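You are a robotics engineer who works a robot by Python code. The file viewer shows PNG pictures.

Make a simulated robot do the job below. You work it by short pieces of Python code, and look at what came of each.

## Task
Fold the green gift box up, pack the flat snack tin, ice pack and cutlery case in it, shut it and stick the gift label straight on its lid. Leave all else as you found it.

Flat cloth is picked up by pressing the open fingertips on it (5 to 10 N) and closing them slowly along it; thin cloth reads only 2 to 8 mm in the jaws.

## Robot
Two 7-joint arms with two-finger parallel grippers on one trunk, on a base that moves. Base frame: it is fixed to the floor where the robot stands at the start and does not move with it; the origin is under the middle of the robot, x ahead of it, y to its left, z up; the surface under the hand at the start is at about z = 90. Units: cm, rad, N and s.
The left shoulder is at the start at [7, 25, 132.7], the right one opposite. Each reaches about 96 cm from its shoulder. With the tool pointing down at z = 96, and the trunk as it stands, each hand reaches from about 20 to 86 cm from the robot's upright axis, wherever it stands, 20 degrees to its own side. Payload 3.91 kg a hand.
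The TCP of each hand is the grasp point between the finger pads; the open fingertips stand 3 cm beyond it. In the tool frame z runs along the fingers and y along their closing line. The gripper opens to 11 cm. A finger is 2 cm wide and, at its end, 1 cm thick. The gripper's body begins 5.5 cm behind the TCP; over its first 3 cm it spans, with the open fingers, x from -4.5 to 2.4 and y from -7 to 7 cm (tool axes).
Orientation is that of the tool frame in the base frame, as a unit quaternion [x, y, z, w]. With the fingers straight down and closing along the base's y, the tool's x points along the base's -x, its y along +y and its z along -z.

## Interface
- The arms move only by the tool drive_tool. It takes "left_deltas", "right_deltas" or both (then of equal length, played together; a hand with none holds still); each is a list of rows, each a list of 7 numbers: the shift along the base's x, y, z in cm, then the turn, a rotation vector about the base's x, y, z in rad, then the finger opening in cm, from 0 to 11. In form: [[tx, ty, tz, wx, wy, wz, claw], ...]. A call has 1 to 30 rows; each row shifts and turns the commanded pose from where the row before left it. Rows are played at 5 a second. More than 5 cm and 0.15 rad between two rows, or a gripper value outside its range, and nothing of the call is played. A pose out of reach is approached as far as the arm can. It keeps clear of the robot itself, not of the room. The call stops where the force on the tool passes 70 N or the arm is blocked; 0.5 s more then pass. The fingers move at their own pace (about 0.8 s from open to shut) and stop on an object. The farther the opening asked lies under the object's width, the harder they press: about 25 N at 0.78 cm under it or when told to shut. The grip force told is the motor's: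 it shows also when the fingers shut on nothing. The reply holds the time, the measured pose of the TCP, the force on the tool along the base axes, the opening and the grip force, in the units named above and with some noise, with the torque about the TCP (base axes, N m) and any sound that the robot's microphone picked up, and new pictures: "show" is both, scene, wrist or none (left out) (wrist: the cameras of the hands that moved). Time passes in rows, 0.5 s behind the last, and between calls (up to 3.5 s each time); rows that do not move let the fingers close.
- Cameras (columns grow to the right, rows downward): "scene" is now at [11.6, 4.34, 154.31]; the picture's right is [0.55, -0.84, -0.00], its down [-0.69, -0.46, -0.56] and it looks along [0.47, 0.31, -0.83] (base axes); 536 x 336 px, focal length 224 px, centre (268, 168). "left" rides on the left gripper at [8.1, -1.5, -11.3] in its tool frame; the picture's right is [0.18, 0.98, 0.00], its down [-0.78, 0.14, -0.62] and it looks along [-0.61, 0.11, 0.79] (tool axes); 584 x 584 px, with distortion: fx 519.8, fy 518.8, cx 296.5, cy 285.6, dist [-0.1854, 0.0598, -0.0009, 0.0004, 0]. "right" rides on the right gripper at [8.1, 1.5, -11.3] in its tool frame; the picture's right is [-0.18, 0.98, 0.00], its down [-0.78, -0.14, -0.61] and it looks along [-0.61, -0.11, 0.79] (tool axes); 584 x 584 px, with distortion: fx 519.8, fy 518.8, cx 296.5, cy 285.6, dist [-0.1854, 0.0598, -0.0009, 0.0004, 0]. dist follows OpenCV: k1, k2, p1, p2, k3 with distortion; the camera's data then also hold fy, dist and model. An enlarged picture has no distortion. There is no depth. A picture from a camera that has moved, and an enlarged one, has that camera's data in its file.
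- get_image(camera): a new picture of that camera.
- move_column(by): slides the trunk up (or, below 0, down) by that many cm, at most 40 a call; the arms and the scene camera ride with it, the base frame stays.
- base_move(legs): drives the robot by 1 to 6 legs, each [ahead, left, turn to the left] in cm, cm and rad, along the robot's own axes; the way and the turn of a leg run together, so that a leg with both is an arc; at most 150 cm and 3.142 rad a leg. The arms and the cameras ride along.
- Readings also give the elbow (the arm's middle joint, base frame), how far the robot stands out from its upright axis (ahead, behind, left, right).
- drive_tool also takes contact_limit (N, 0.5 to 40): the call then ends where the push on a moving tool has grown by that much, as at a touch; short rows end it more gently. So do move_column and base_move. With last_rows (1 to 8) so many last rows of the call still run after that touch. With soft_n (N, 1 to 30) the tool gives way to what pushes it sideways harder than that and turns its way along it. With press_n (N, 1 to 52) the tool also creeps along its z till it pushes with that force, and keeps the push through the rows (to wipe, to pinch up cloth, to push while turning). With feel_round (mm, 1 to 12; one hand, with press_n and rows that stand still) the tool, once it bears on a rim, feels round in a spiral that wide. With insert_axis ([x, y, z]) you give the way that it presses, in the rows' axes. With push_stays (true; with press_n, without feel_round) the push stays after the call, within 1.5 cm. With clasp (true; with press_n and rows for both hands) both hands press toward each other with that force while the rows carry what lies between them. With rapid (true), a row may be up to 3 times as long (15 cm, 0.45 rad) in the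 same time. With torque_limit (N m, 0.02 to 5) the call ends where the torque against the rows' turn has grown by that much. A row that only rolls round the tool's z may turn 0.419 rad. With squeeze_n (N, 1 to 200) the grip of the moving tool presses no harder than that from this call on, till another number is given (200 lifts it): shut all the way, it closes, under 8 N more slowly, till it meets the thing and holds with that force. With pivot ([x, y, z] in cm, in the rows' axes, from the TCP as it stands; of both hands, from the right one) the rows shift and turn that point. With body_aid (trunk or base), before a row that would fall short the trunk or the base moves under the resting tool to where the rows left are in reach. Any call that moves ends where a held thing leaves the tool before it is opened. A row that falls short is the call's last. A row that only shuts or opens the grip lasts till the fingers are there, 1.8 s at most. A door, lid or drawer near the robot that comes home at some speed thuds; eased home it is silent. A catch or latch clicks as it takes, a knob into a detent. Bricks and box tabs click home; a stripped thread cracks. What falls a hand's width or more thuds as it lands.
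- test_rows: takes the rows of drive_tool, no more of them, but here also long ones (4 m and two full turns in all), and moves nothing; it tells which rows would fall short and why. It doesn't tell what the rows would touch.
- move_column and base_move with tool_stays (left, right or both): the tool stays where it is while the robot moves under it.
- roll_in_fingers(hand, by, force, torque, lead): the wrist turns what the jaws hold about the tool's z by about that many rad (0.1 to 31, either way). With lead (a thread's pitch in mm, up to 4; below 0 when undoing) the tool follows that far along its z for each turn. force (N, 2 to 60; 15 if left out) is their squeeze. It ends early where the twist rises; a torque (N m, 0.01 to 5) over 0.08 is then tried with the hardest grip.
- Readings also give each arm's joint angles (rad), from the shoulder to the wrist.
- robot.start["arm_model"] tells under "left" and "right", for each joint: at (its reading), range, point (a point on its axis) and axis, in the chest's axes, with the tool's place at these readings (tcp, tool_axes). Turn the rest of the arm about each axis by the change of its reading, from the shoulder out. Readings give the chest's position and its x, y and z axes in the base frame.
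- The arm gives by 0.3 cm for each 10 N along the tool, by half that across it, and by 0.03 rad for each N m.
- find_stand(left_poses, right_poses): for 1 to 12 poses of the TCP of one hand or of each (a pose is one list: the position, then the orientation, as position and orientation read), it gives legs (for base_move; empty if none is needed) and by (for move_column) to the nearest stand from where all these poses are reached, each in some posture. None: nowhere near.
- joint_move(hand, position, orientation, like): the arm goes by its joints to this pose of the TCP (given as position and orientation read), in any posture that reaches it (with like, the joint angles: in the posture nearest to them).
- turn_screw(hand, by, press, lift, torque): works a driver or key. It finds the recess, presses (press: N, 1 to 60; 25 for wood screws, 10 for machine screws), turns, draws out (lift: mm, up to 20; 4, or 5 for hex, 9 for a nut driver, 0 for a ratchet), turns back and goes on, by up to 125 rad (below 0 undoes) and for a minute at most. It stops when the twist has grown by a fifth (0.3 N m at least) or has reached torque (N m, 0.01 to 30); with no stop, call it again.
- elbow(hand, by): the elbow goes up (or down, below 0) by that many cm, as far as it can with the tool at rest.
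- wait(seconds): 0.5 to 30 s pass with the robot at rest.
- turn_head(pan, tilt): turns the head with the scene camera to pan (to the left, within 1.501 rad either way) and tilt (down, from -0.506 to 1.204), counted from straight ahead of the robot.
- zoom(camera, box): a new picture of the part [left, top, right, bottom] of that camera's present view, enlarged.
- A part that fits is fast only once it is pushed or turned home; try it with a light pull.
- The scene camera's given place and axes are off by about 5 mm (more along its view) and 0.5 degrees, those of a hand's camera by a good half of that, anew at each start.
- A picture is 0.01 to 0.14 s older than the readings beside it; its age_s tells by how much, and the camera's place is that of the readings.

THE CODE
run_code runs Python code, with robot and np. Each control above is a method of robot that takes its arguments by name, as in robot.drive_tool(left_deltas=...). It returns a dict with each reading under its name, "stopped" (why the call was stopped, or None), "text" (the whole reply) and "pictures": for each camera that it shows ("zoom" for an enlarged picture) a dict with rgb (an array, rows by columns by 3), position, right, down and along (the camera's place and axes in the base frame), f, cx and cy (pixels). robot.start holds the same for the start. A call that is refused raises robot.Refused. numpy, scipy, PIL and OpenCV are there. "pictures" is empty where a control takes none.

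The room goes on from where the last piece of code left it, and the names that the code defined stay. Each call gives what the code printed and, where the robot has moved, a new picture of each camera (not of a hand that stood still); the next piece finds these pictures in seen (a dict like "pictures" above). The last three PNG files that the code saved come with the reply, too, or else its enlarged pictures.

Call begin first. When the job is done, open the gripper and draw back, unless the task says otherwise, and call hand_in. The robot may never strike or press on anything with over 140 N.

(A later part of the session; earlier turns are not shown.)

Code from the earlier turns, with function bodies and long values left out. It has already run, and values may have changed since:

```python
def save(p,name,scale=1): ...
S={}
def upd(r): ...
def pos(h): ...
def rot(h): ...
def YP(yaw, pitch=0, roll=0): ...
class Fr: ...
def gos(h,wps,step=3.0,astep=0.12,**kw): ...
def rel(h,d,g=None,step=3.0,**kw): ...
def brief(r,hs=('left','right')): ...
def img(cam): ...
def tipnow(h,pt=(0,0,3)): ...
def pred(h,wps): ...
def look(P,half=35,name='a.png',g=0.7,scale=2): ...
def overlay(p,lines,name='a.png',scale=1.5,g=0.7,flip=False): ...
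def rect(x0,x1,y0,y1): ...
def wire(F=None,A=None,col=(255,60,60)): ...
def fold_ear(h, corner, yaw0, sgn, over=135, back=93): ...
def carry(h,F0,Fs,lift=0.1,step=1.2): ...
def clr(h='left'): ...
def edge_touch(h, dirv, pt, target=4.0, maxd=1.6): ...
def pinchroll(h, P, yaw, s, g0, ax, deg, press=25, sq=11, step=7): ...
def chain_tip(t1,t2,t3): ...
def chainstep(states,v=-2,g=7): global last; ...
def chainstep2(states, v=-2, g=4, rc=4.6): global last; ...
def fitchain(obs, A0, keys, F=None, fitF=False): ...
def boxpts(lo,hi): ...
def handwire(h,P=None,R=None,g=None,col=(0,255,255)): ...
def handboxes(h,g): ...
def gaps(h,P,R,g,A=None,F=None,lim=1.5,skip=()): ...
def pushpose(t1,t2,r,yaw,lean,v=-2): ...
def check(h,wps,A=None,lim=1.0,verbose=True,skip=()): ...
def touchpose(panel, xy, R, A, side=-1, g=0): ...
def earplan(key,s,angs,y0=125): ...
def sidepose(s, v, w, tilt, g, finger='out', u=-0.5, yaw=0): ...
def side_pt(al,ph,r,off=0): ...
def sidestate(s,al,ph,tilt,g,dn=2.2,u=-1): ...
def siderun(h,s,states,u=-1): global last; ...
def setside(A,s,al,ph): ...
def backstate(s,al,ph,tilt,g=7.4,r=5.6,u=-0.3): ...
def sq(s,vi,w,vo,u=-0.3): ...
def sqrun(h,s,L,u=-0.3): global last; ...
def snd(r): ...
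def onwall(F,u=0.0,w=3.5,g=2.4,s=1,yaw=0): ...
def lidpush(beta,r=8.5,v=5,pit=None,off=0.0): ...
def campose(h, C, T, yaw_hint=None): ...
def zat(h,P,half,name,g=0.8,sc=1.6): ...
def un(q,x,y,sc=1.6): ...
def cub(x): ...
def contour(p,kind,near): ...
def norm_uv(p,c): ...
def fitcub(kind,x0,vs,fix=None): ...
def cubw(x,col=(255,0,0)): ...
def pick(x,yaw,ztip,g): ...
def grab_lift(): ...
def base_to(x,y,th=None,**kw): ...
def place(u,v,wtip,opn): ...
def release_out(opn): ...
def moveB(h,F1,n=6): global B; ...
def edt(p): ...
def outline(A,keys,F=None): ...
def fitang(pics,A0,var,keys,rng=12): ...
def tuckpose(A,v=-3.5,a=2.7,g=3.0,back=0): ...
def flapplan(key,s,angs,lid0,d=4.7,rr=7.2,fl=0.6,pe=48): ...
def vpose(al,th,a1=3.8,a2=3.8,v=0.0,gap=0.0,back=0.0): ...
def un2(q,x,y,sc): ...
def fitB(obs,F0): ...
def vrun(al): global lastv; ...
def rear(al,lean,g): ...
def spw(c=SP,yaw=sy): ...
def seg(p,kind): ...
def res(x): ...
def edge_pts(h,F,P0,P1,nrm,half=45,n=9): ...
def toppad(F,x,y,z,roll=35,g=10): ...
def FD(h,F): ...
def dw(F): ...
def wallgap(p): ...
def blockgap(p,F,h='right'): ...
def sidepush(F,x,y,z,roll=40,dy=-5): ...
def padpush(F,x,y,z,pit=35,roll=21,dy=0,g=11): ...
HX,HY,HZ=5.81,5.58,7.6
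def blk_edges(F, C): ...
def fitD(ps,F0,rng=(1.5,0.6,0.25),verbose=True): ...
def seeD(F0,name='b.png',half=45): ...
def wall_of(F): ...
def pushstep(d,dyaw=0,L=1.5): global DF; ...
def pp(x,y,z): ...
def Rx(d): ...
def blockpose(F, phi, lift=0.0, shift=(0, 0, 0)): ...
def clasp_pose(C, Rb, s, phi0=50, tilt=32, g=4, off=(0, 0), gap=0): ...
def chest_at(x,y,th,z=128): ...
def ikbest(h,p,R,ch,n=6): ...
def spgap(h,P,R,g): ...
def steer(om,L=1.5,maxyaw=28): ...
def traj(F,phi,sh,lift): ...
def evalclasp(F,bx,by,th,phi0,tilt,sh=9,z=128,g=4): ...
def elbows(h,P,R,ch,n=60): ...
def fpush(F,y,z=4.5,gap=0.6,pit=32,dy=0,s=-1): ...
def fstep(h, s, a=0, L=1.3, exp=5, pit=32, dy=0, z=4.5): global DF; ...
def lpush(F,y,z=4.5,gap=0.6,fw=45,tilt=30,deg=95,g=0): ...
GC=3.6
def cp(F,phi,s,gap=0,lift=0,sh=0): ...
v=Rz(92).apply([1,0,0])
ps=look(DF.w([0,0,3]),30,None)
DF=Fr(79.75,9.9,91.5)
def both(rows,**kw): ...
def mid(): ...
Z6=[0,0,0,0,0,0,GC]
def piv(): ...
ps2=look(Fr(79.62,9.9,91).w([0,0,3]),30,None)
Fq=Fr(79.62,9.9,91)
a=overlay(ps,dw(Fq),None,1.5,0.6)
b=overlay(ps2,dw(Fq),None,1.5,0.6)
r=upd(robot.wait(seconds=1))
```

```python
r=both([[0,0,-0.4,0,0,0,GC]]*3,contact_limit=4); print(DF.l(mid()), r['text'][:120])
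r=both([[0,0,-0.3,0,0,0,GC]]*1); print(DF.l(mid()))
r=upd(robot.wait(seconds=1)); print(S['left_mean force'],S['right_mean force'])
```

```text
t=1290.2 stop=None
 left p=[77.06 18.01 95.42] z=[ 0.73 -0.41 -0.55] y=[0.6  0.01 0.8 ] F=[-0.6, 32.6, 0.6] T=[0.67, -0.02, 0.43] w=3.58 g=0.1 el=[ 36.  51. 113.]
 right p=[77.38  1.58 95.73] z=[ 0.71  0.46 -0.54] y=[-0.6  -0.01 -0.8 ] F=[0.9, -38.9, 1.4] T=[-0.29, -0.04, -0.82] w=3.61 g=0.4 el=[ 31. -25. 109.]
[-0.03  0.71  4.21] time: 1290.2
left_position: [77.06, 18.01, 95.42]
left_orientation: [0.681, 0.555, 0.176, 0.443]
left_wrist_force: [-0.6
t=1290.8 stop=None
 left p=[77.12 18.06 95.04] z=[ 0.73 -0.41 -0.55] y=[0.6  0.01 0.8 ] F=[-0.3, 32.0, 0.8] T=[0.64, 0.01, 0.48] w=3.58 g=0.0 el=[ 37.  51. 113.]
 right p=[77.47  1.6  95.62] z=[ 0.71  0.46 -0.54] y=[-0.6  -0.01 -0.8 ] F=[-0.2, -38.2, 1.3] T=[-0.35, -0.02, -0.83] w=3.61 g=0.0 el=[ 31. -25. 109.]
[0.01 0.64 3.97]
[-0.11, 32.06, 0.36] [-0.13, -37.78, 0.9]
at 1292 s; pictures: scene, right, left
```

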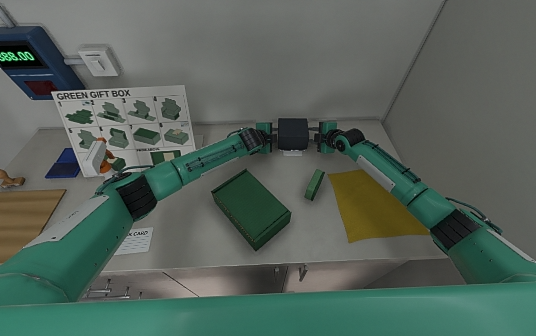

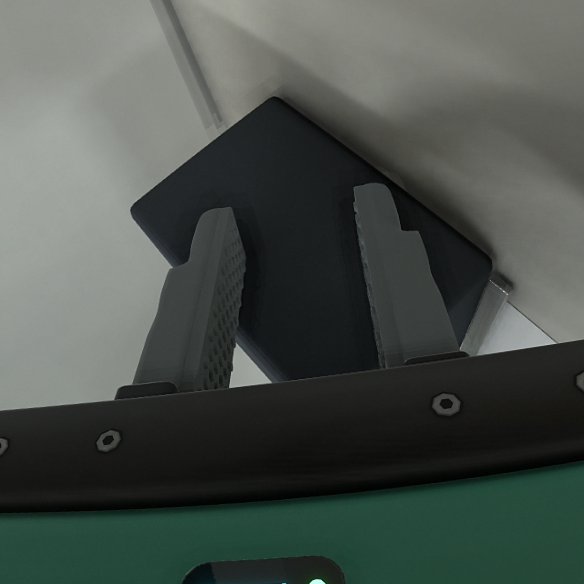

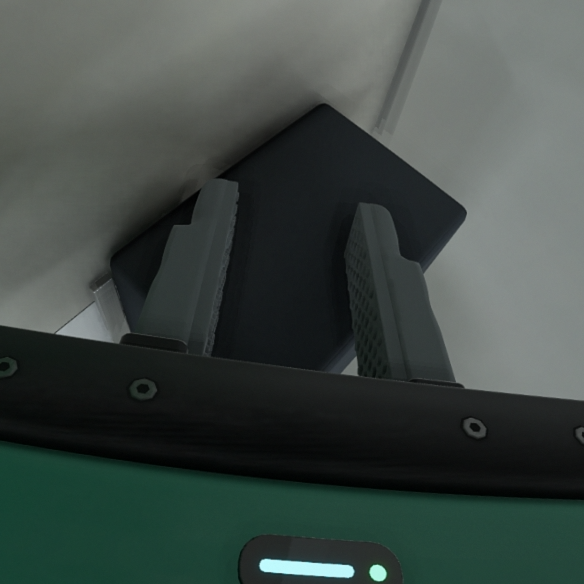

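```python
rowsL=[list(v*0.5)+[0,0,0,GC]]*5; rowsR=[list(-v*0.5)+[0,0,0,GC]]*4+[[0,0,0,0,0,0,GC]]
r=upd(robot.drive_tool(left_deltas=[list(map(float,x)) for x in rowsL],right_deltas=[list(map(float,x)) for x in rowsR])); brief(r,('left','right'))
OFF=(2.3,1.2); PH0=48; ROLL=48; GC=6.4
def cpt(s): return np.array([0,s*GC/2,3.0])
def cp(F,phi,s,gap=0,lift=0,sh=0,hphi=None):
    C,Rb=blockpose(F,phi,lift,np.array([0,sh,0])); hphi=phi if hphi is None else hphi
    R=F.R*Rx(hphi-PH0)*YP(-90,0,-s*ROLL); P=C+Rb.apply([s*(HX+gap),OFF[0],OFF[1]])
    return (P-R.apply(cpt(s)),R,GC)
DF=Fr(79.8,9.9,91.5)
for h,s in(('left',1),('right',-1)):
    w=cp(DF,0,s,0.5); print(h,blockgap(w,DF,h),spgap(h,*w))
    W2=[(pos(h)+[0,0,7],rot(h),GC),(w[0]+[0,0,6],w[1],GC),w]+[cp(DF,ph,s,0,0.5,11*ph/70) for ph in (25,50,70)]
    check(h,W2); pred(h,W2)
```

```text
t=1293.1 stop=None
 left p=[76.79 18.84 95.35] z=[ 0.72 -0.45 -0.53] y=[0.6  0.02 0.8 ] F=[-0.8, 0.4, 0.5] T=[0.01, -0.02, 0.03] w=3.60 g=0.1 el=[ 36.  52. 113.]
 right p=[77.11  1.45 95.44] z=[ 0.69  0.49 -0.53] y=[-0.6  -0.01 -0.8 ] F=[-0.5, -4.3, -0.2] T=[0.07, -0.02, -0.09] w=3.61 g=0.1 el=[ 31. -26. 109.]
left {'tip1': 0.5, 'tip-1': 0.6} 9.0
check left ikerr 0.0 elbow y 43 bottle 11 {'cam/back': 0.7, 'cam/lid': 0.9, 'cam/bl': 0.7, 'cam/sl': 0.6}
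 pred left err 0.00 q [ 1.08  0.28 -1.35  1.23  0.59 -0.54 -0.62] elbow [ 38.  54. 117.] wrist [ 63.  27. 112.] bottle 13.7
 pred left err 0.00 q [ 0.87  0.21 -0.94  1.21  1.24 -0.63  0.07] elbow [ 34.  52. 110.] wrist [ 64.  30. 112.] bottle 17.3
 pred left err 0.00 q [ 0.81  0.18 -0.94  1.09  1.34 -0.56 -0.11] elbow [ 33.  50. 109.] wrist [ 64.  30. 106.] bottle 19.0
 pred left err 0.00 q [ 0.94  0.17 -0.95  1.1   1.38 -0.92  0.29] elbow [ 36.  50. 113.] wrist [ 67.  30. 114.] bottle 17.3
 pred left err 0.00 q [ 1.05  0.1  -0.93  0.9   1.56 -1.23  0.46] elbow [ 39.  47. 116.] wrist [ 71.  30. 117.] bottle 18.2
 pred left err 0.00 q [ 1.12 -0.01 -0.91  0.59  1.69 -1.46  0.52] elbow [ 41.  43. 119.] wrist [ 75.  30. 115.] bottle 21.5
right {'tip1': 0.6, 'tip-1': 0.5} 3.2
check right ikerr 0.0 elbow y -27 bottle 64 {}
 pred right err 0.00 q [ 0.74  0.61 -0.8   1.43  0.92 -0.63 -1.26] elbow [ 32. -27. 111.] wrist [ 64.  -8. 112.] bottle 72.6
 pred right err 0.00 q [ 0.63  0.48 -0.48  1.37  1.39 -0.9  -0.23] elbow [ 31. -24. 107.] wrist [ 65. -11. 112.] bottle 76.0
 pred right err 0.00 q [ 0.58  0.44 -0.47  1.26  1.44 -0.85 -0.39] elbow [ 30. -22. 105.] wrist [ 65. -11. 106.] bottle 76.0
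 pred right err 0.00 q [ 0.73  0.48 -0.56  1.27  1.42 -1.17  0.09] elbow [ 34. -23. 109.] wrist [ 68. -10. 114.] bottle 76.1
 pred right err 0.00 q [ 0.87  0.44 -0.61  1.11  1.53 -1.47  0.36] elbow [ 37. -21. 112.] wrist [ 73. -10. 117.] bottle 77.3
 pred right err 0.00 q [ 0.96  0.37 -0.64  0.87  1.62 -1.68  0.5 ] elbow [ 40. -19. 114.] wrist [ 76. -10. 115.] bottle 77.7
at 1293 s; pictures: scene, left
```

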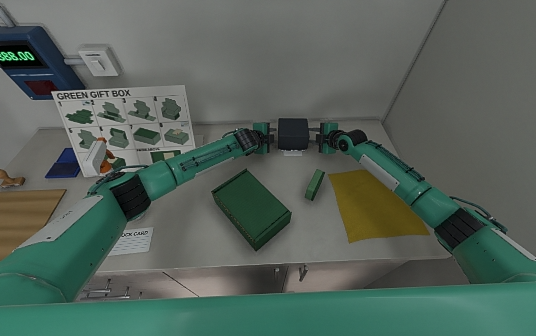

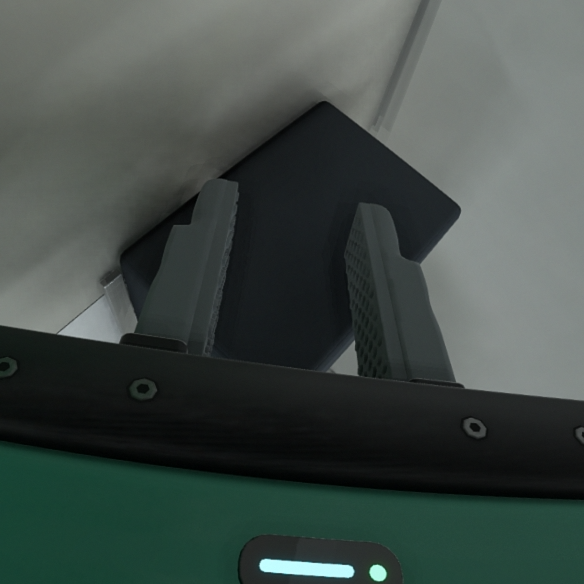

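```python
r=rel('right',-v*1.5,g=3.6,step=0.5,quiet=True); r=rel('left',v*0.7,g=3.6,step=0.5,quiet=True)
PH0=41
p=look(DF.w([0,0,3]),45,None); Fs=fitD([p],DF); overlay(p,dw(Fs),'b.png',2)
for h,s in(('left',1),('right',-1)):
    w=cp(DF,0,s,1.0); print(h,blockgap(w,DF,h),spgap(h,*w))
    W2=[(pos(h)+[0,0,7]+v*s*1,rot(h),3.6),(w[0]+[0,0,5]+v*s*1.5,w[1],GC)]
    e=check(h,W2+[w])
    if e[0]<0.3 and e[2]>10.3: r=gos(h,W2,step=2.5); print(clr())
```

```text
fitD [79.65 10.11 92.19] n 52 med 0.032
left {'tip1': 1.0, 'tip-1': 0.7} 9.0
check left ikerr 0.0 elbow y 51 bottle 10 {}
right {'tip1': 0.7, 'tip-1': 1.0} 4.1
check right ikerr 0.0 elbow y -28 bottle 66 {}
t=1299.4 stop=None
 right p=[ 75.03   1.33 103.23] z=[ 0.42  0.76 -0.5 ] y=[-0.51  0.65  0.56] F=[0.1, 0.8, 0.0] T=[0.02, 0.0, 0.03] w=6.40 g=0.0 el=[ 32. -25. 109.]
(12.7, 37.7)
at 1299 s; pictures: scene, right, left, b.png
```

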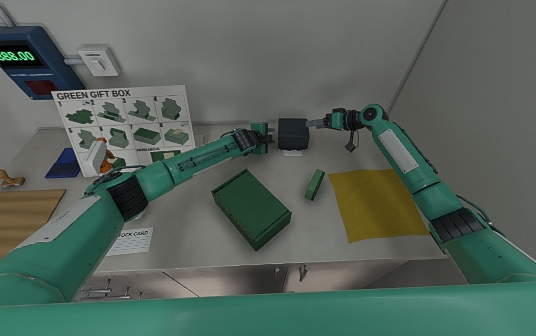

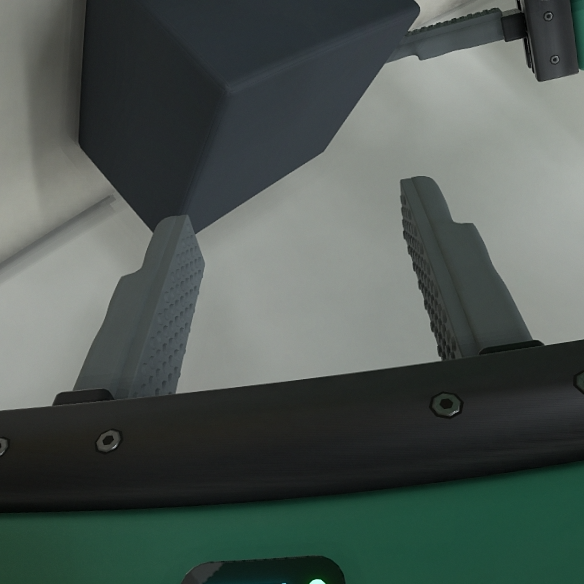

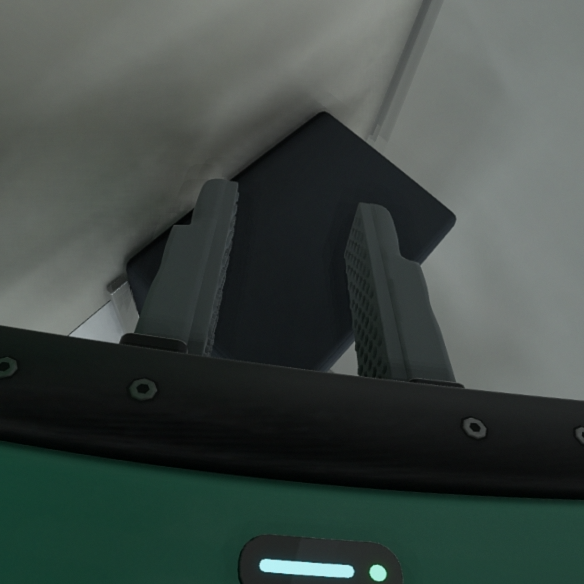

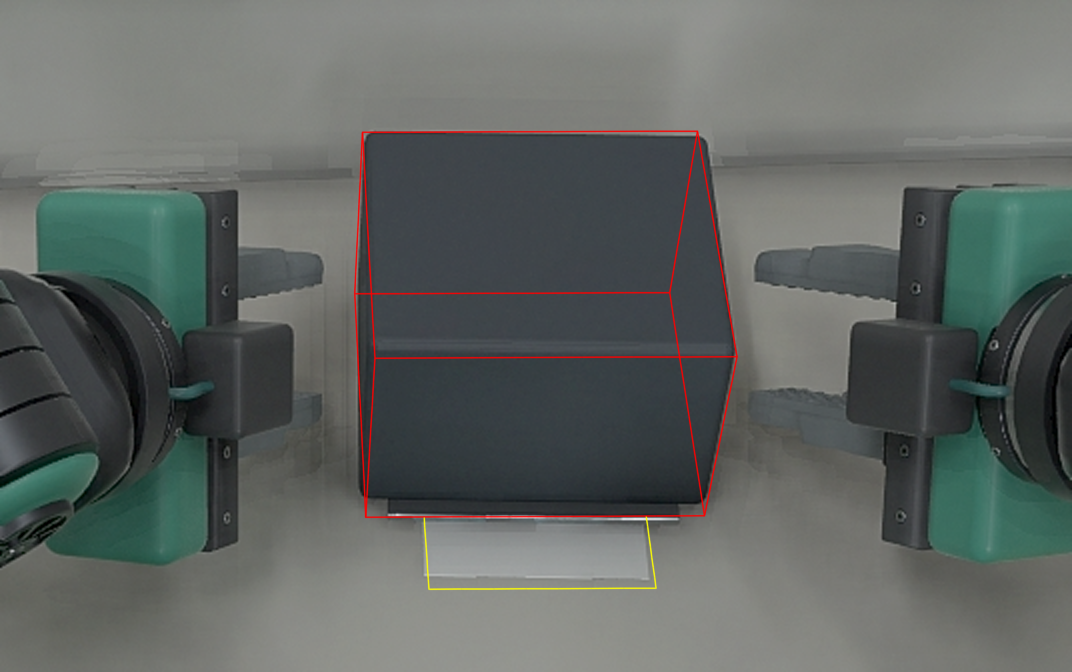

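```python
r=upd(robot.elbow(hand='left',by=-3)); print(S['left_elbow'],clr())
DF=Fr(79.85,10.0,91.5)
h,s='left',1; w=cp(DF,0,s,1.0)
W2=[(pos(h)+[0,0,5]+v*s*1,rot(h),3.6),(w[0]+[0,0,4.5]+v*s*1.5,w[1],GC)]
e=check(h,W2+[w])
if e[0]<0.3 and e[2]>10.3:
    r=gos(h,W2,step=2.5); print(clr())
    for h,s in(('left',1),('right',-1)):
        r=gos(h,[cp(DF,0,s,0.8)],step=1.2,contact_limit=4); print(DF.l(tipnow(h,cpt(s))))
p=look(DF.w([0,0,3]),45,'b.png')
```

```text
[34.57, 52.01, 111.24] (14.8, 37.8)
check left ikerr 0.0 elbow y 48 bottle 12 {}
t=1304.7 stop=None
 left p=[ 74.72  18.15 103.16] z=[ 0.46 -0.73 -0.51] y=[ 0.47  0.68 -0.56] F=[-0.1, -0.4, 0.7] T=[-0.03, -0.01, 0.01] w=6.41 g=0.0 el=[ 33.  50. 109.]
(17.9, 33.7)
t=1307.3 stop=None
 left p=[74.28 16.45 98.27] z=[ 0.46 -0.73 -0.51] y=[ 0.47  0.68 -0.56] F=[-0.5, 0.2, 0.3] T=[0.0, 0.01, 0.0] w=6.41 g=0.0 el=[ 33.  48. 107.]
[6.52 2.52 4.97]
t=1310.0 stop=None
 right p=[74.74  3.1  98.35] z=[ 0.42  0.75 -0.5 ] y=[-0.51  0.66  0.56] F=[-0.7, -0.4, 1.0] T=[-0.01, 0.01, 0.03] w=6.40 g=0.0 el=[ 31. -23. 107.]
[-6.68  2.4   5.05]
at 1310 s; pictures: scene, right, left, b.png
```

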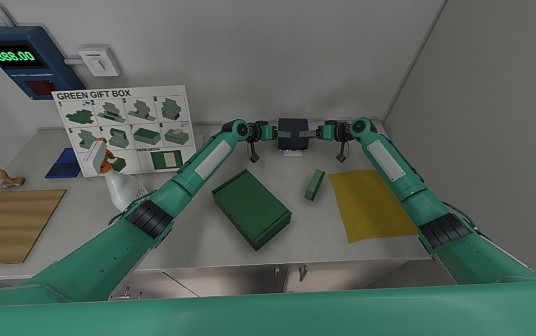

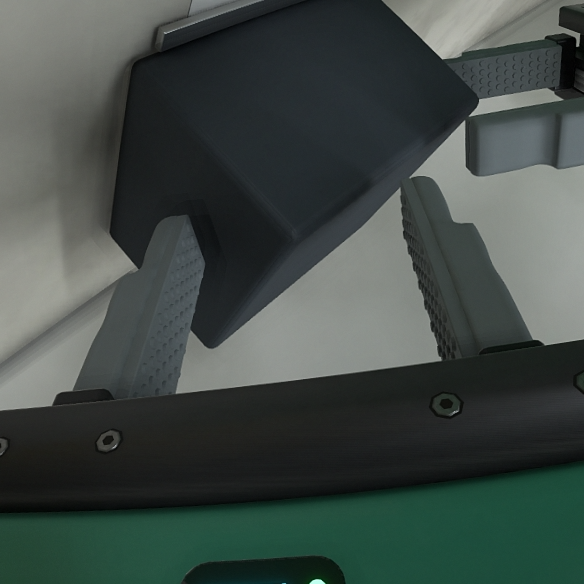

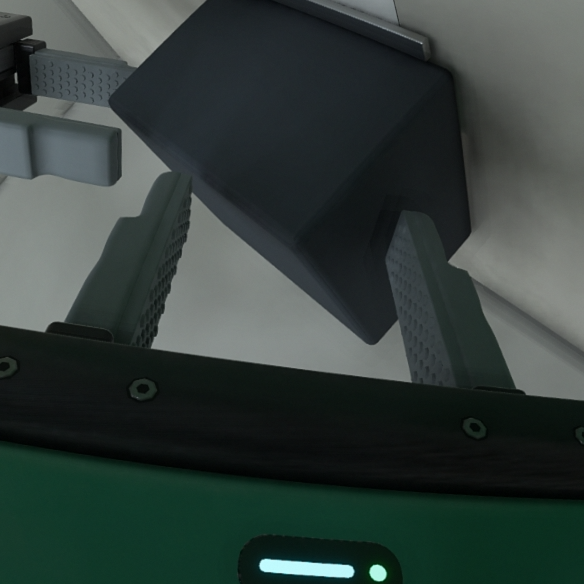

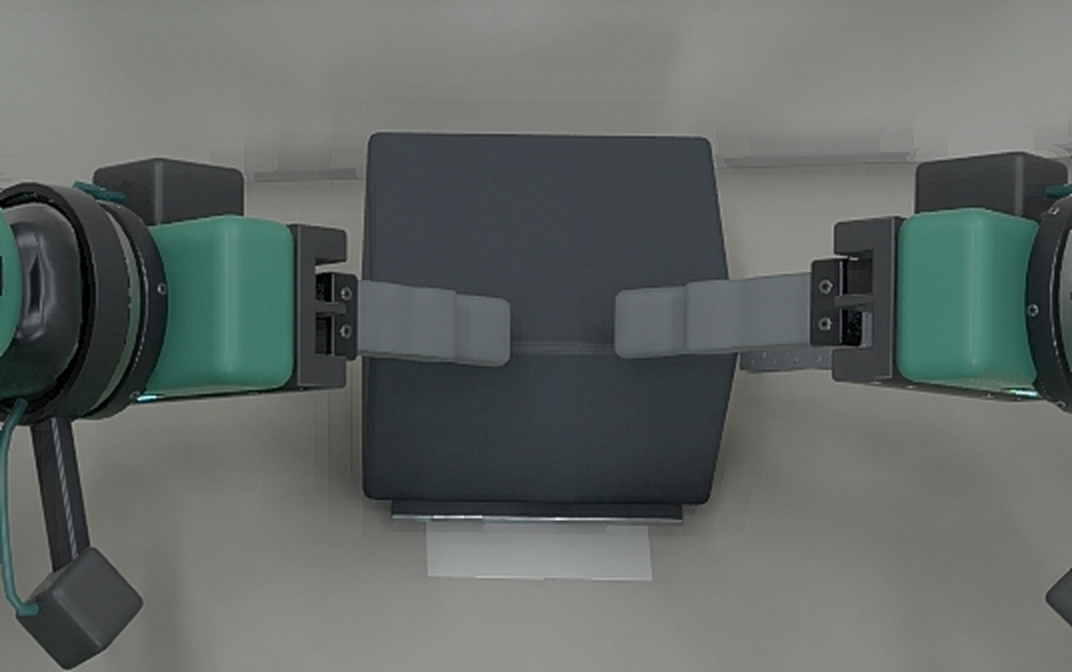

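```python
def mid(): return (tipnow('right',cpt(-1))+tipnow('left',cpt(1)))/2
Z6=[0,0,0,0,0,0,GC]
r=both([Z6]*8,clasp=True,press_n=12,pivot=piv())
r=both([Z6]*5,clasp=True,press_n=25,pivot=piv()); print(DF.l(tipnow('left',cpt(1))),DF.l(tipnow('right',cpt(-1))))
if not r['bad']:
    r=both([[0,0,0.25,0,0,0,GC]]*6+[Z6]*4,clasp=True,press_n=25,pivot=piv())
print(S['left_mean force'],S['right_mean force'],DF.l(mid()))
p=look(DF.w([0,2,3]),35,'a.png')
```

```text
t=1311.8 stop=None
 left p=[74.23 15.81 98.03] z=[ 0.47 -0.72 -0.52] y=[ 0.46  0.7  -0.55] F=[-3.0, 10.7, 1.8] T=[0.45, 0.14, 0.26] w=6.48 g=2.8 el=[ 32.  47. 108.]
 right p=[74.78  3.91 98.32] z=[ 0.43  0.74 -0.51] y=[-0.49  0.67  0.55] F=[0.4, -11.7, 0.5] T=[-0.35, -0.03, -0.46] w=6.57 g=4.4 el=[ 31. -22. 107.]
t=1313.2 stop=None
 left p=[74.38 15.46 98.2 ] z=[ 0.47 -0.7  -0.53] y=[ 0.45  0.71 -0.54] F=[-9.0, 23.5, 3.3] T=[0.98, 0.27, 0.56] w=6.63 g=5.6 el=[ 33.  47. 108.]
 right p=[74.72  3.94 98.47] z=[ 0.45  0.72 -0.52] y=[-0.48  0.69  0.54] F=[-1.0, -23.9, 1.4] T=[-0.77, 0.01, -0.83] w=6.73 g=8.0 el=[ 31. -23. 107.]
[5.7  2.47 4.87] [-6.03  2.41  5.16]
t=1315.4 stop=None
 left p=[74.7  15.53 99.41] z=[ 0.48 -0.7  -0.53] y=[ 0.44  0.72 -0.54] F=[0.1, 26.1, -0.9] T=[0.94, 0.04, 0.76] w=6.79 g=9.9 el=[ 33.  48. 108.]
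 right p=[74.74  4.23 99.15] z=[ 0.44  0.72 -0.54] y=[-0.47  0.69  0.55] F=[1.0, -23.9, -11.0] T=[-0.84, 0.32, -0.71] w=6.87 g=11.7 el=[ 31. -23. 107.]
[-0.23, 25.65, -1.09] [0.86, -23.96, -11.48] [0.03 2.29 5.94]
at 1315 s; pictures: scene, right, left, a.png
```

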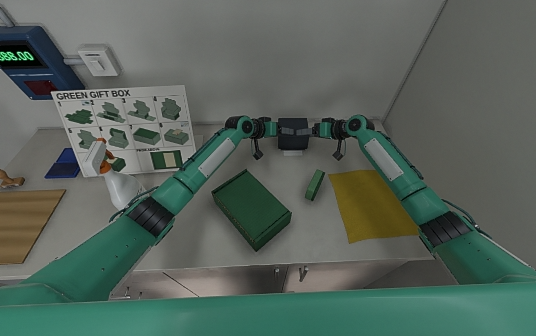

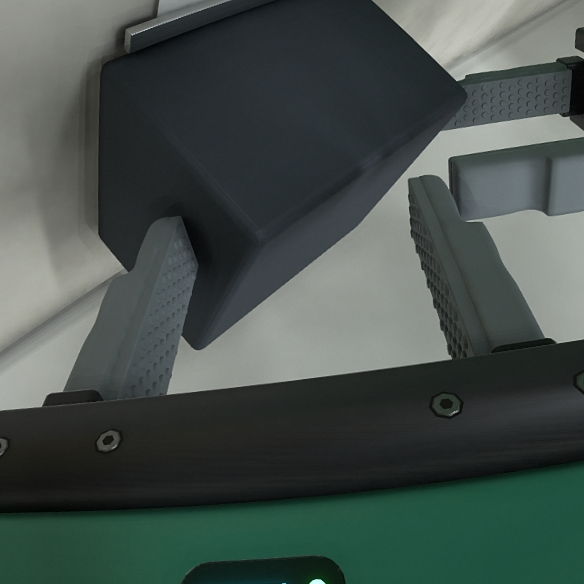

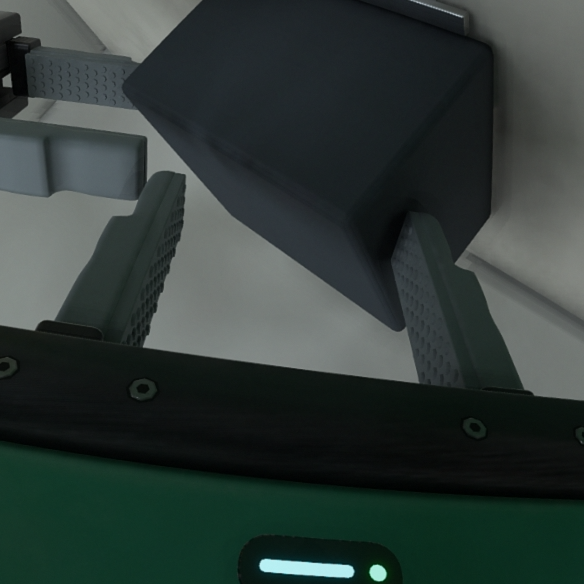

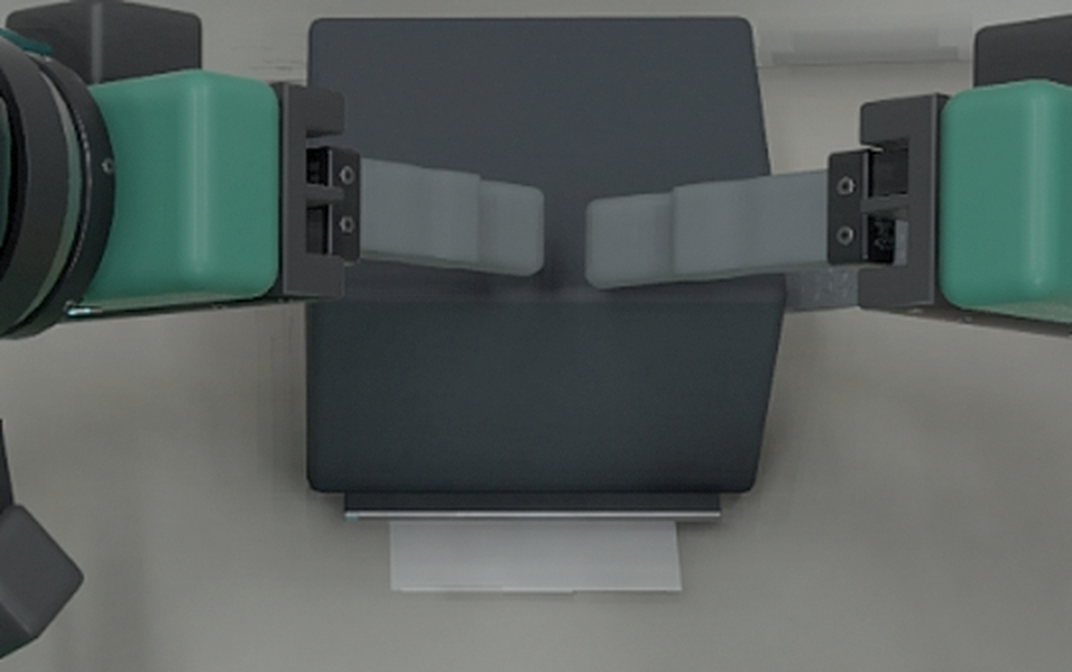

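```python
def two(L,R,**kw):
    f=lambda rows:[list(map(float,x)) for x in rows]
    r=upd(robot.drive_tool(left_deltas=f(L),right_deltas=f(R),**kw))
    r['bad']=bool(r['stopped'] or 'out of reach' in r['text'] or 'leant' in r['text'] or 'short' in r['text'])
    print('L',np.round(S['left_wrist_force'],1),DF.l(tipnow('left',cpt(1))).round(2),'w',S['left_grip_width'],' R',np.round(S['right_wrist_force'],1),DF.l(tipnow('right',cpt(-1))).round(2),'w',S['right_grip_width'],r['stopped'], 'SOUND' if 'sound' in r['text'] else '')
    return r
U=lambda dz:[0,0,dz,0,0,0,GC]
two([Z6]*2,[U(-0.4),U(-0.4)])
for i in range(5): two([U(-0.25),Z6],[Z6,Z6])
for i in range(5): two([U(0.25),Z6],[Z6,Z6])
```

```text
L [-0.1 24.9  0.3] [5.81 2.2  6.24] w 6.75  R [  2.2 -25.8  -2.2] [-5.99  2.38  5.52] w 6.77 None 
L [ 1.5 25.1  2. ] [5.82 2.23 6.2 ] w 6.74  R [  1.2 -25.9  -1.3] [-5.98  2.38  5.53] w 6.76 None 
L [-0.3 25.9  1.1] [5.87 2.12 5.77] w 6.77  R [  0.5 -26.2  -1.2] [-5.98  2.38  5.52] w 6.77 None 
L [ 0.2 26.5  1.3] [5.69 2.18 5.65] w 6.77  R [  1.1 -27.8  -1.8] [-5.98  2.39  5.53] w 6.77 None 
L [-0.9 24.7  0.8] [5.83 2.13 5.29] w 6.76  R [  0.6 -25.7  -1.8] [-5.98  2.38  5.52] w 6.76 None 
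L [ 0.  24.1  1.5] [5.76 2.29 5.18] w 6.75  R [  1.5 -24.9  -2. ] [-5.98  2.39  5.53] w 6.76 None 
L [-0.4 24.9 -0.6] [5.72 2.27 5.2 ] w 6.77  R [  1.  -26.4  -0.6] [-5.98  2.38  5.53] w 6.76 None 
L [-1.  24.6 -0.3] [5.78 2.21 5.47] w 6.75  R [ -0.1 -26.2  -1.7] [-5.98  2.39  5.52] w 6.76 None 
L [ 0.6 23.4 -2.7] [5.83 2.18 5.44] w 6.76  R [ -0.1 -26.6  -1.1] [-5.99  2.37  5.51] w 6.76 None 
L [ 0.3 23.9 -5.8] [5.82 2.18 5.45] w 6.79  R [ -0.8 -25.6  -1.3] [-5.99  2.37  5.5 ] w 6.76 None 
L [-1.3 22.4 -8.4] [5.81 2.24 5.63] w 6.83  R [  2.  -25.3  -1.6] [-5.95  2.37  5.49] w 6.77 None
at 1321 s; pictures: scene, left
```

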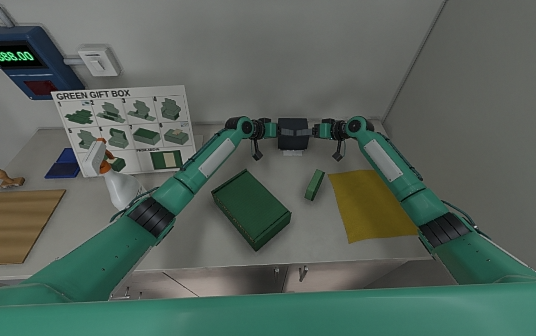

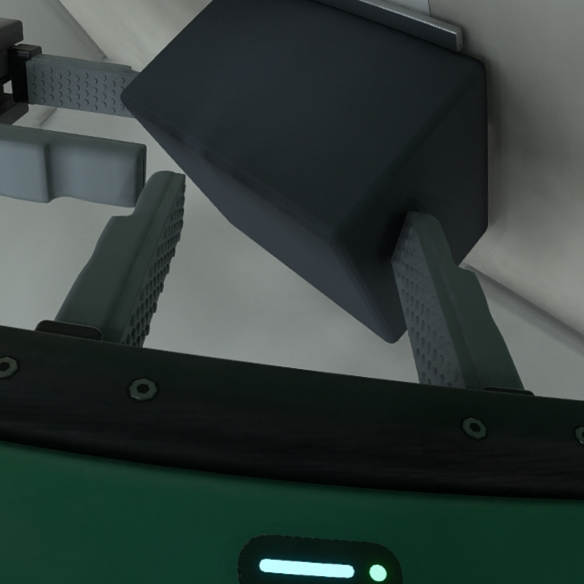

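```python
two([Z6]*2,[U(0.25),U(0.25)])
two([Z6]*4,[Z6]*4,clasp=True,press_n=32,pivot=piv())
for i in range(6):
    two([U(0.25),Z6],[U(0.25),Z6])
    if S['left_wrist_force'][2]>-4 or S['right_wrist_force'][2]>-4: break
p=look(DF.w([0,2,3]),35,'a.png')
```

```text
L [-0.3 22.3 -7.8] [5.73 2.11 5.67] w 6.82  R [  0.9 -24.1  -7. ] [-5.93  2.25  5.61] w 6.85 None 
L [-0.6 32.3  0.8] [5.72 2.15 6.13] w 6.85  R [  0.3 -32.5  -9.1] [-5.92  2.41  5.57] w 6.97 None 
L [-0.6 31.  -1.1] [5.79 2.08 6.31] w 6.86  R [ -0.1 -30.7 -11.5] [-5.81  2.34  5.62] w 6.97 None
at 1324 s; pictures: scene, left, a.png
```

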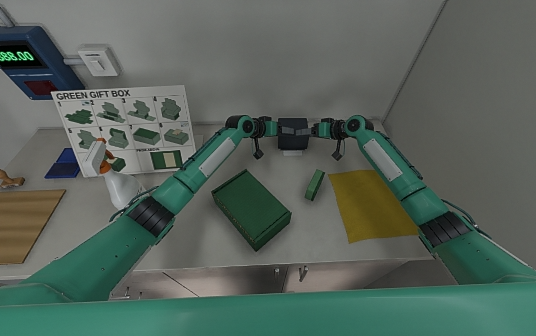

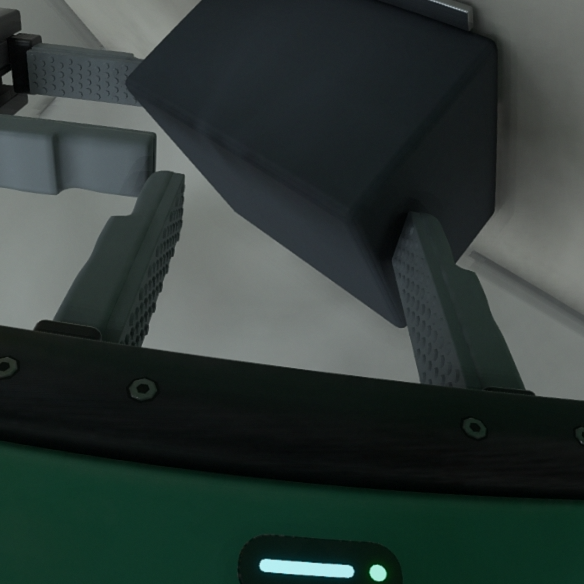

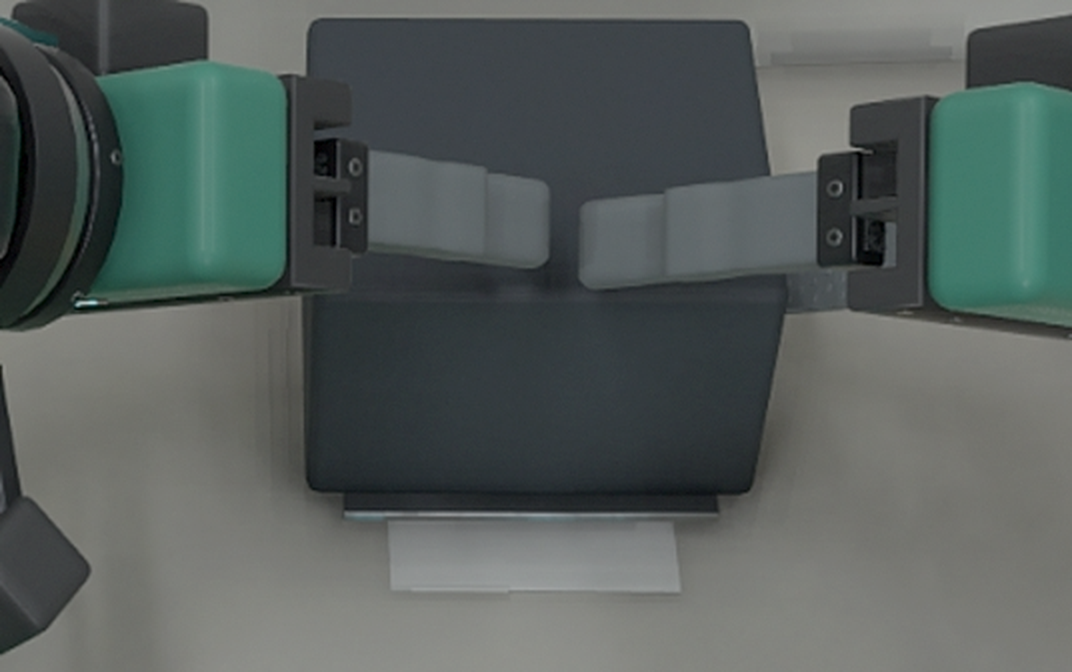

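```python
two([Z6]*3,[U(-0.25)]*3)
two([list(v*0.4)+[0,0,0,GC]]*7+[Z6],[list(-v*0.4)+[0,0,0,GC]]*7+[Z6])
pr=img('right'); pl=img('left')
Fa=fitD([pr],DF,rng=(0.8,0.4,0.2)); Fb=fitD([pl],DF,rng=(0.8,0.4,0.2)); Fc=fitD([pr,pl],DF,rng=(0.8,0.4,0.2))
overlay(pr,dw(Fc),'a.png',1.5,flip=True); overlay(pl,dw(Fc),'b.png',1.5,flip=True)
```

```text
L [-0.1 30.7 -0.5] [5.72 2.19 6.49] w 6.85  R [ -1.5 -34.3  -0.6] [-5.99  2.24  5.57] w 6.85 None 
L [-0.1  0.  -0.5] [6.67 2.46 6.68] w 6.44  R [-0.6 -0.4 -0.1] [-6.78  2.52  5.83] w 6.45 None 
fitD [80.1  10.04 90.61] n 27 med 0.016
fitD [80.13  9.99 92.22] n 51 med 0.026
fitD [80.13 10.03 91.34] n 78 med 0.032
at 1327 s; pictures: scene, right, left, a.png, b.png
```

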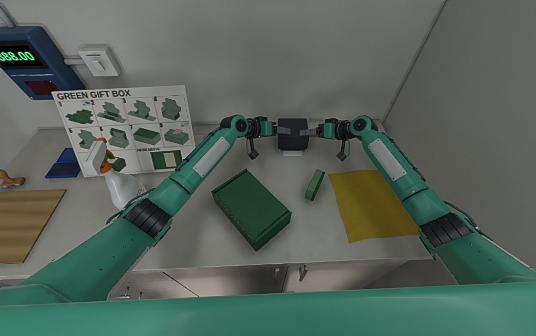

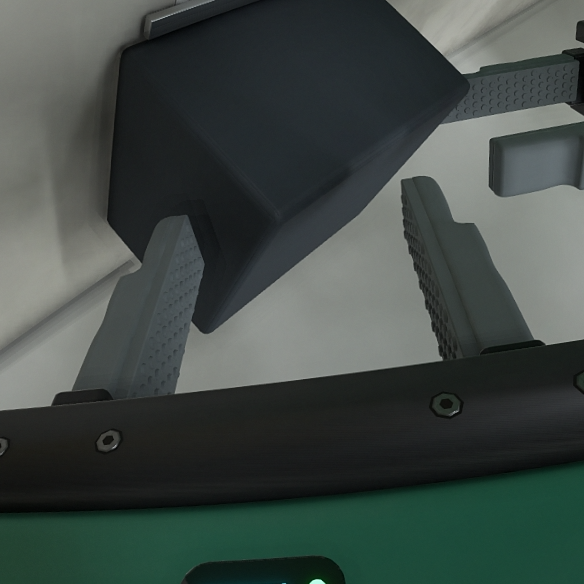

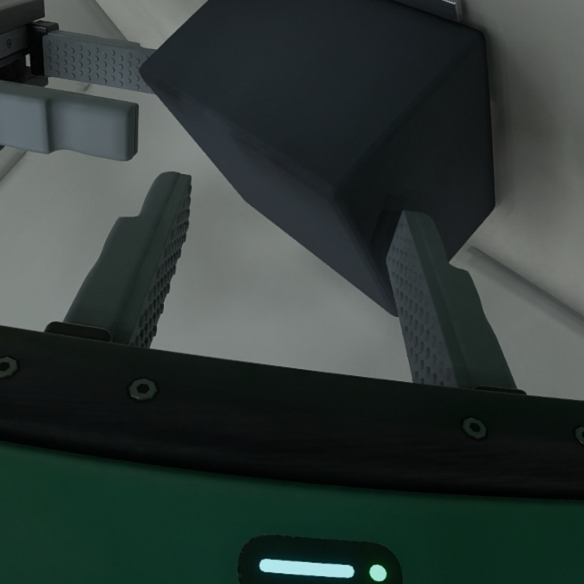

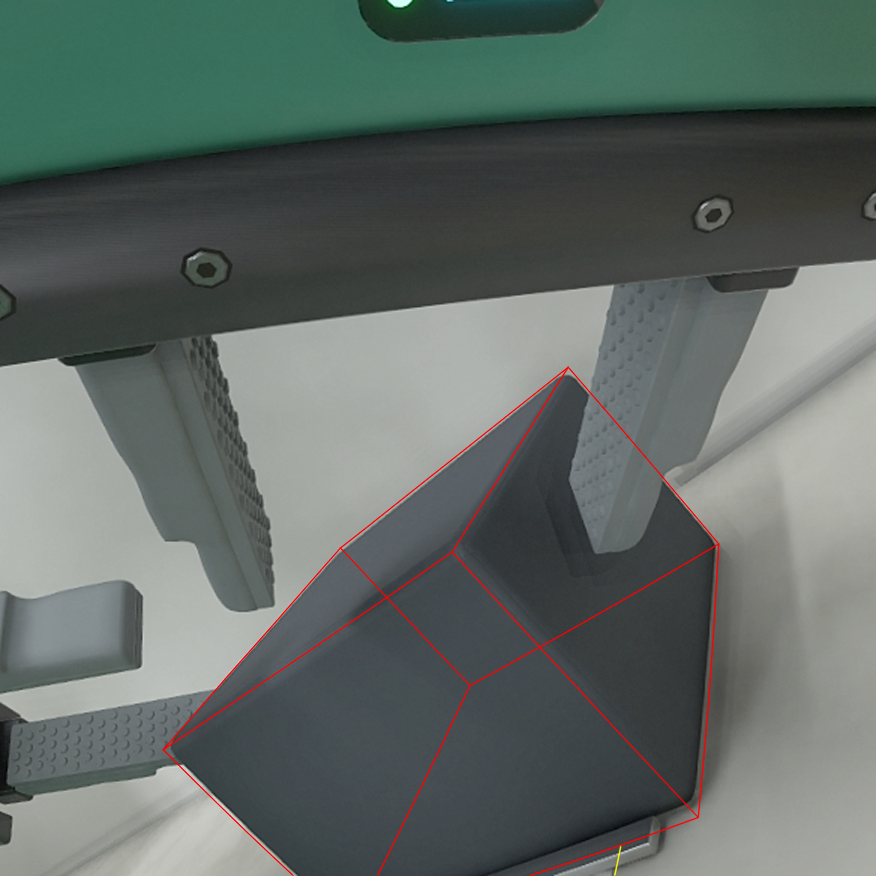

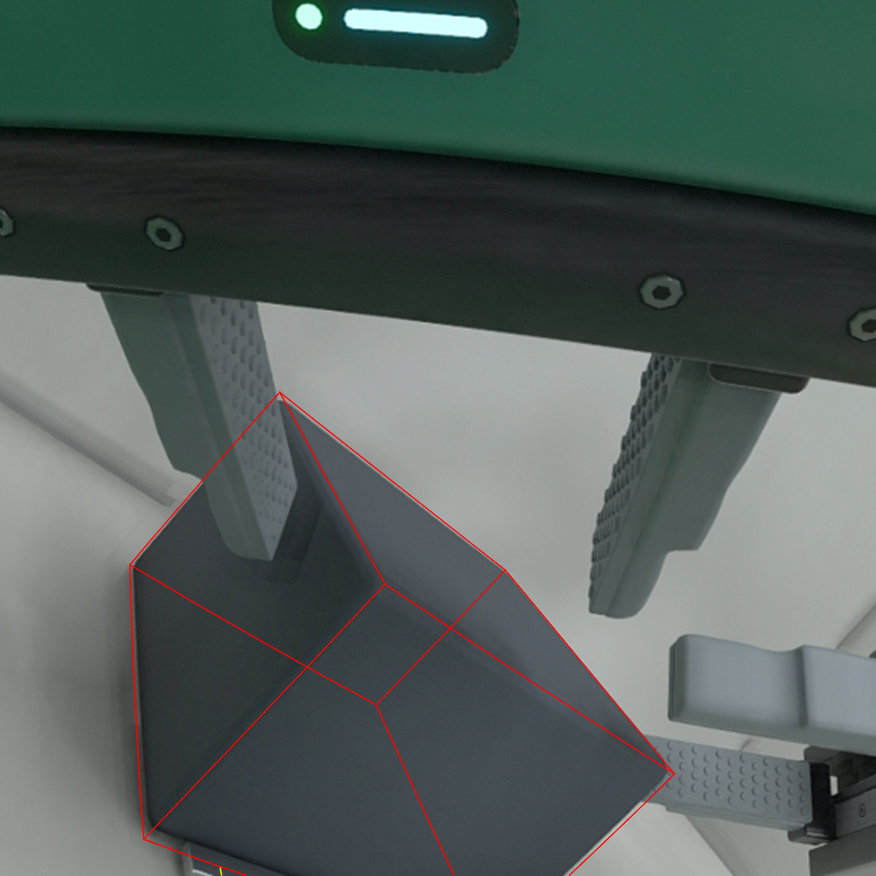

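```python
DF=Fc; OFF=(3.85,2.15); PH0=45; ROLL=33; GC=4.6; Z6=[0,0,0,0,0,0,GC]
for h,s in(('left',1),('right',-1)):
    w=cp(DF,0,s,0.7); print(h,blockgap(w,DF,h),blockgap(cp(DF,0,s,0.0),DF,h),spgap(h,*w))
    up=np.array([-0.7,0,0.7])
    W2=[(pos(h)+up*2.5+v*s*0.5,rot(h),6.4),(w[0]+up*2+v*s*0.6,w[1],GC)]
    e=check(h,W2+[w])
    if e[0]<0.3 and e[2]>10.3: 
        r=gos(h,W2,step=2,quiet=True); r=gos(h,[w],step=0.8,contact_limit=4); print(DF.l(tipnow(h,cpt(s))))
p=look(DF.w([0,2,3]),35,'a.png')
```

```text
left {'tip1': 0.7, 'tip-1': 0.3} {'tip1': 0.2, 'tip-1': 0.1} 9.0
check left ikerr 0.0 elbow y 48 bottle 19 {}
t=1330.3 stop=None
 left p=[73.31 16.11 98.67] z=[ 0.61 -0.53 -0.59] y=[ 0.37  0.85 -0.38] F=[0.6, 0.2, 0.5] T=[0.02, 0.05, -0.02] w=4.54 g=0.0 el=[ 31.  48. 106.]
[6.52 4.01 6.01]
right {'tip1': 0.3, 'tip-1': 0.7} {'tip1': 0.1, 'tip-1': 0.2} 1.6
check right ikerr 0.0 elbow y -25 bottle 65 {}
t=1333.2 stop=None
 right p=[73.78  3.71 98.6 ] z=[ 0.58  0.56 -0.6 ] y=[-0.4   0.83  0.39] F=[-0.2, -0.1, -0.1] T=[-0.01, -0.01, -0.01] w=4.67 g=0.0 el=[ 30. -24. 106.]
[-6.46  3.85  5.92]
at 1333 s; pictures: scene, right, left, a.png
```

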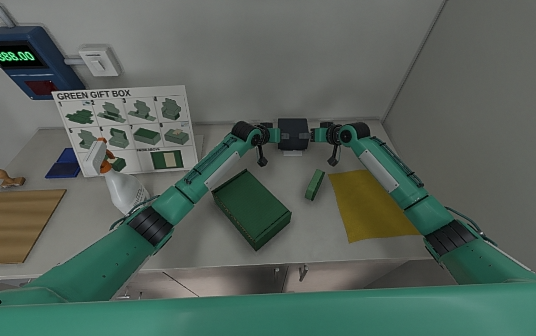

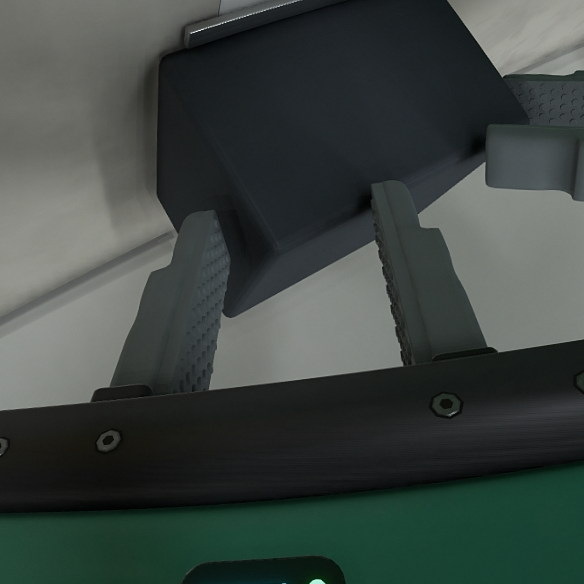

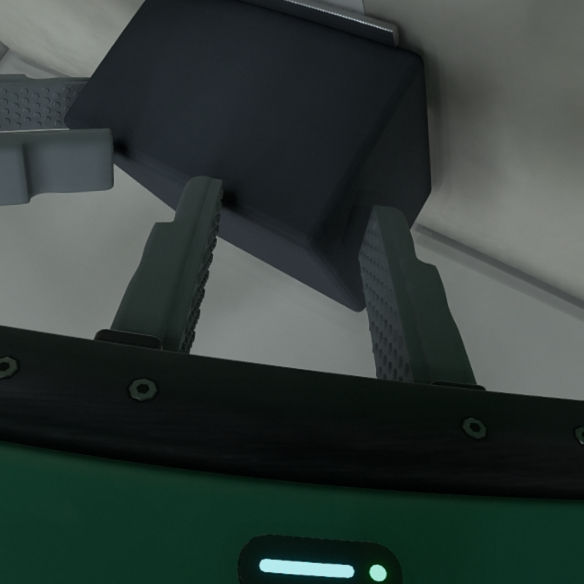

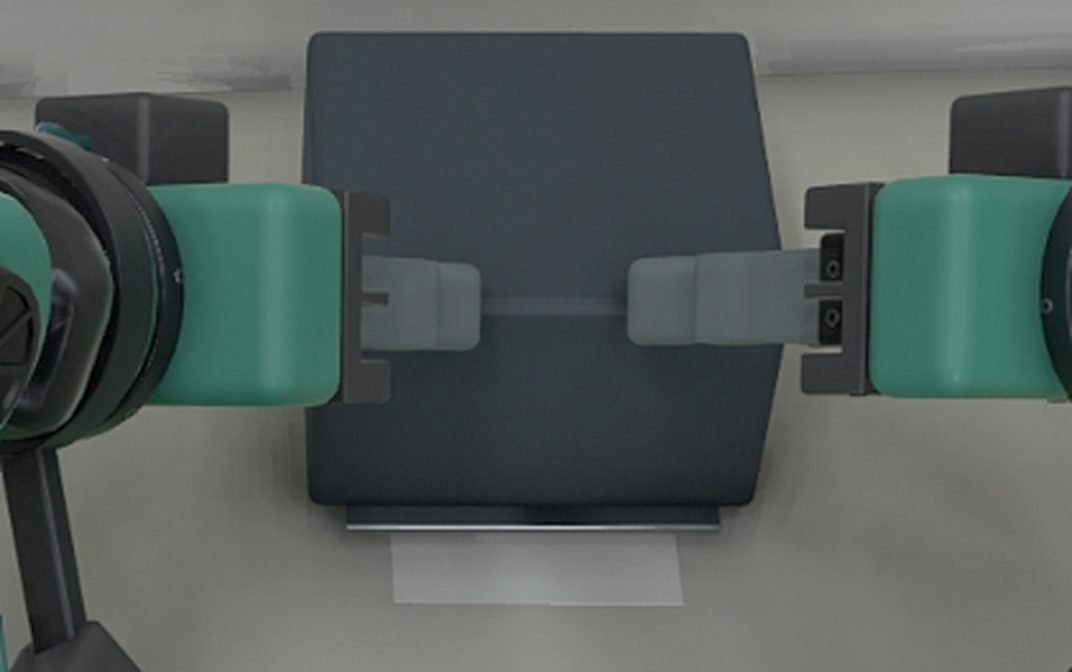

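```python
two([Z6]*8,[Z6]*8,clasp=True,press_n=12,pivot=piv())
two([Z6]*4,[Z6]*4,clasp=True,press_n=21,pivot=piv())
for i in range(6):
    two([U(0.25),Z6],[U(0.25),Z6])
    if i>=2 and (S['left_wrist_force'][2]>-2.5 or S['right_wrist_force'][2]>-2.5): break
p=look(DF.w([0,2,3]),35,'a.png')
```

```text
L [-1.8 11.4  0.8] [5.89 3.9  5.84] w 4.72  R [ -0.4 -13.6  -0.4] [-5.9   3.76  5.81] w 4.87 None 
L [-2.8 18.9  1.3] [5.86 3.98 5.82] w 4.8  R [ -0.5 -21.8   0.3] [-5.86  3.9   5.97] w 4.92 None 
L [-5.3 21.5 -0.8] [5.84 3.98 5.84] w 4.89  R [ -1.1 -23.4  -4. ] [-5.85  3.9   5.98] w 4.96 None 
L [-4.  20.2 -2.4] [5.95 3.87 6.02] w 4.91  R [ -0.1 -22.2  -5.7] [-5.77  3.83  6.13] w 4.98 None 
L [-1.5 19.6 -5.1] [5.76 3.89 6.07] w 4.97  R [ -1.  -22.8  -7.1] [-5.68  3.84  6.23] w 4.99 None 
L [ 0.4 20.7 -6. ] [5.81 3.76 6.24] w 4.94  R [  0.9 -21.7  -9.3] [-5.81  3.79  6.24] w 5.01 None 
L [ 0.8 20.2 -7.8] [5.85 3.7  6.54] w 4.97  R [  1.9 -20.1  -7.1] [-5.81  3.72  6.66] w 4.97 None 
L [-0.1 19.5 -7.4] [5.87 3.74 6.69] w 4.96  R [  1.6 -20.5  -7.3] [-5.8   3.66  6.83] w 4.97 None
at 1340 s; pictures: scene, right, left, a.png
```

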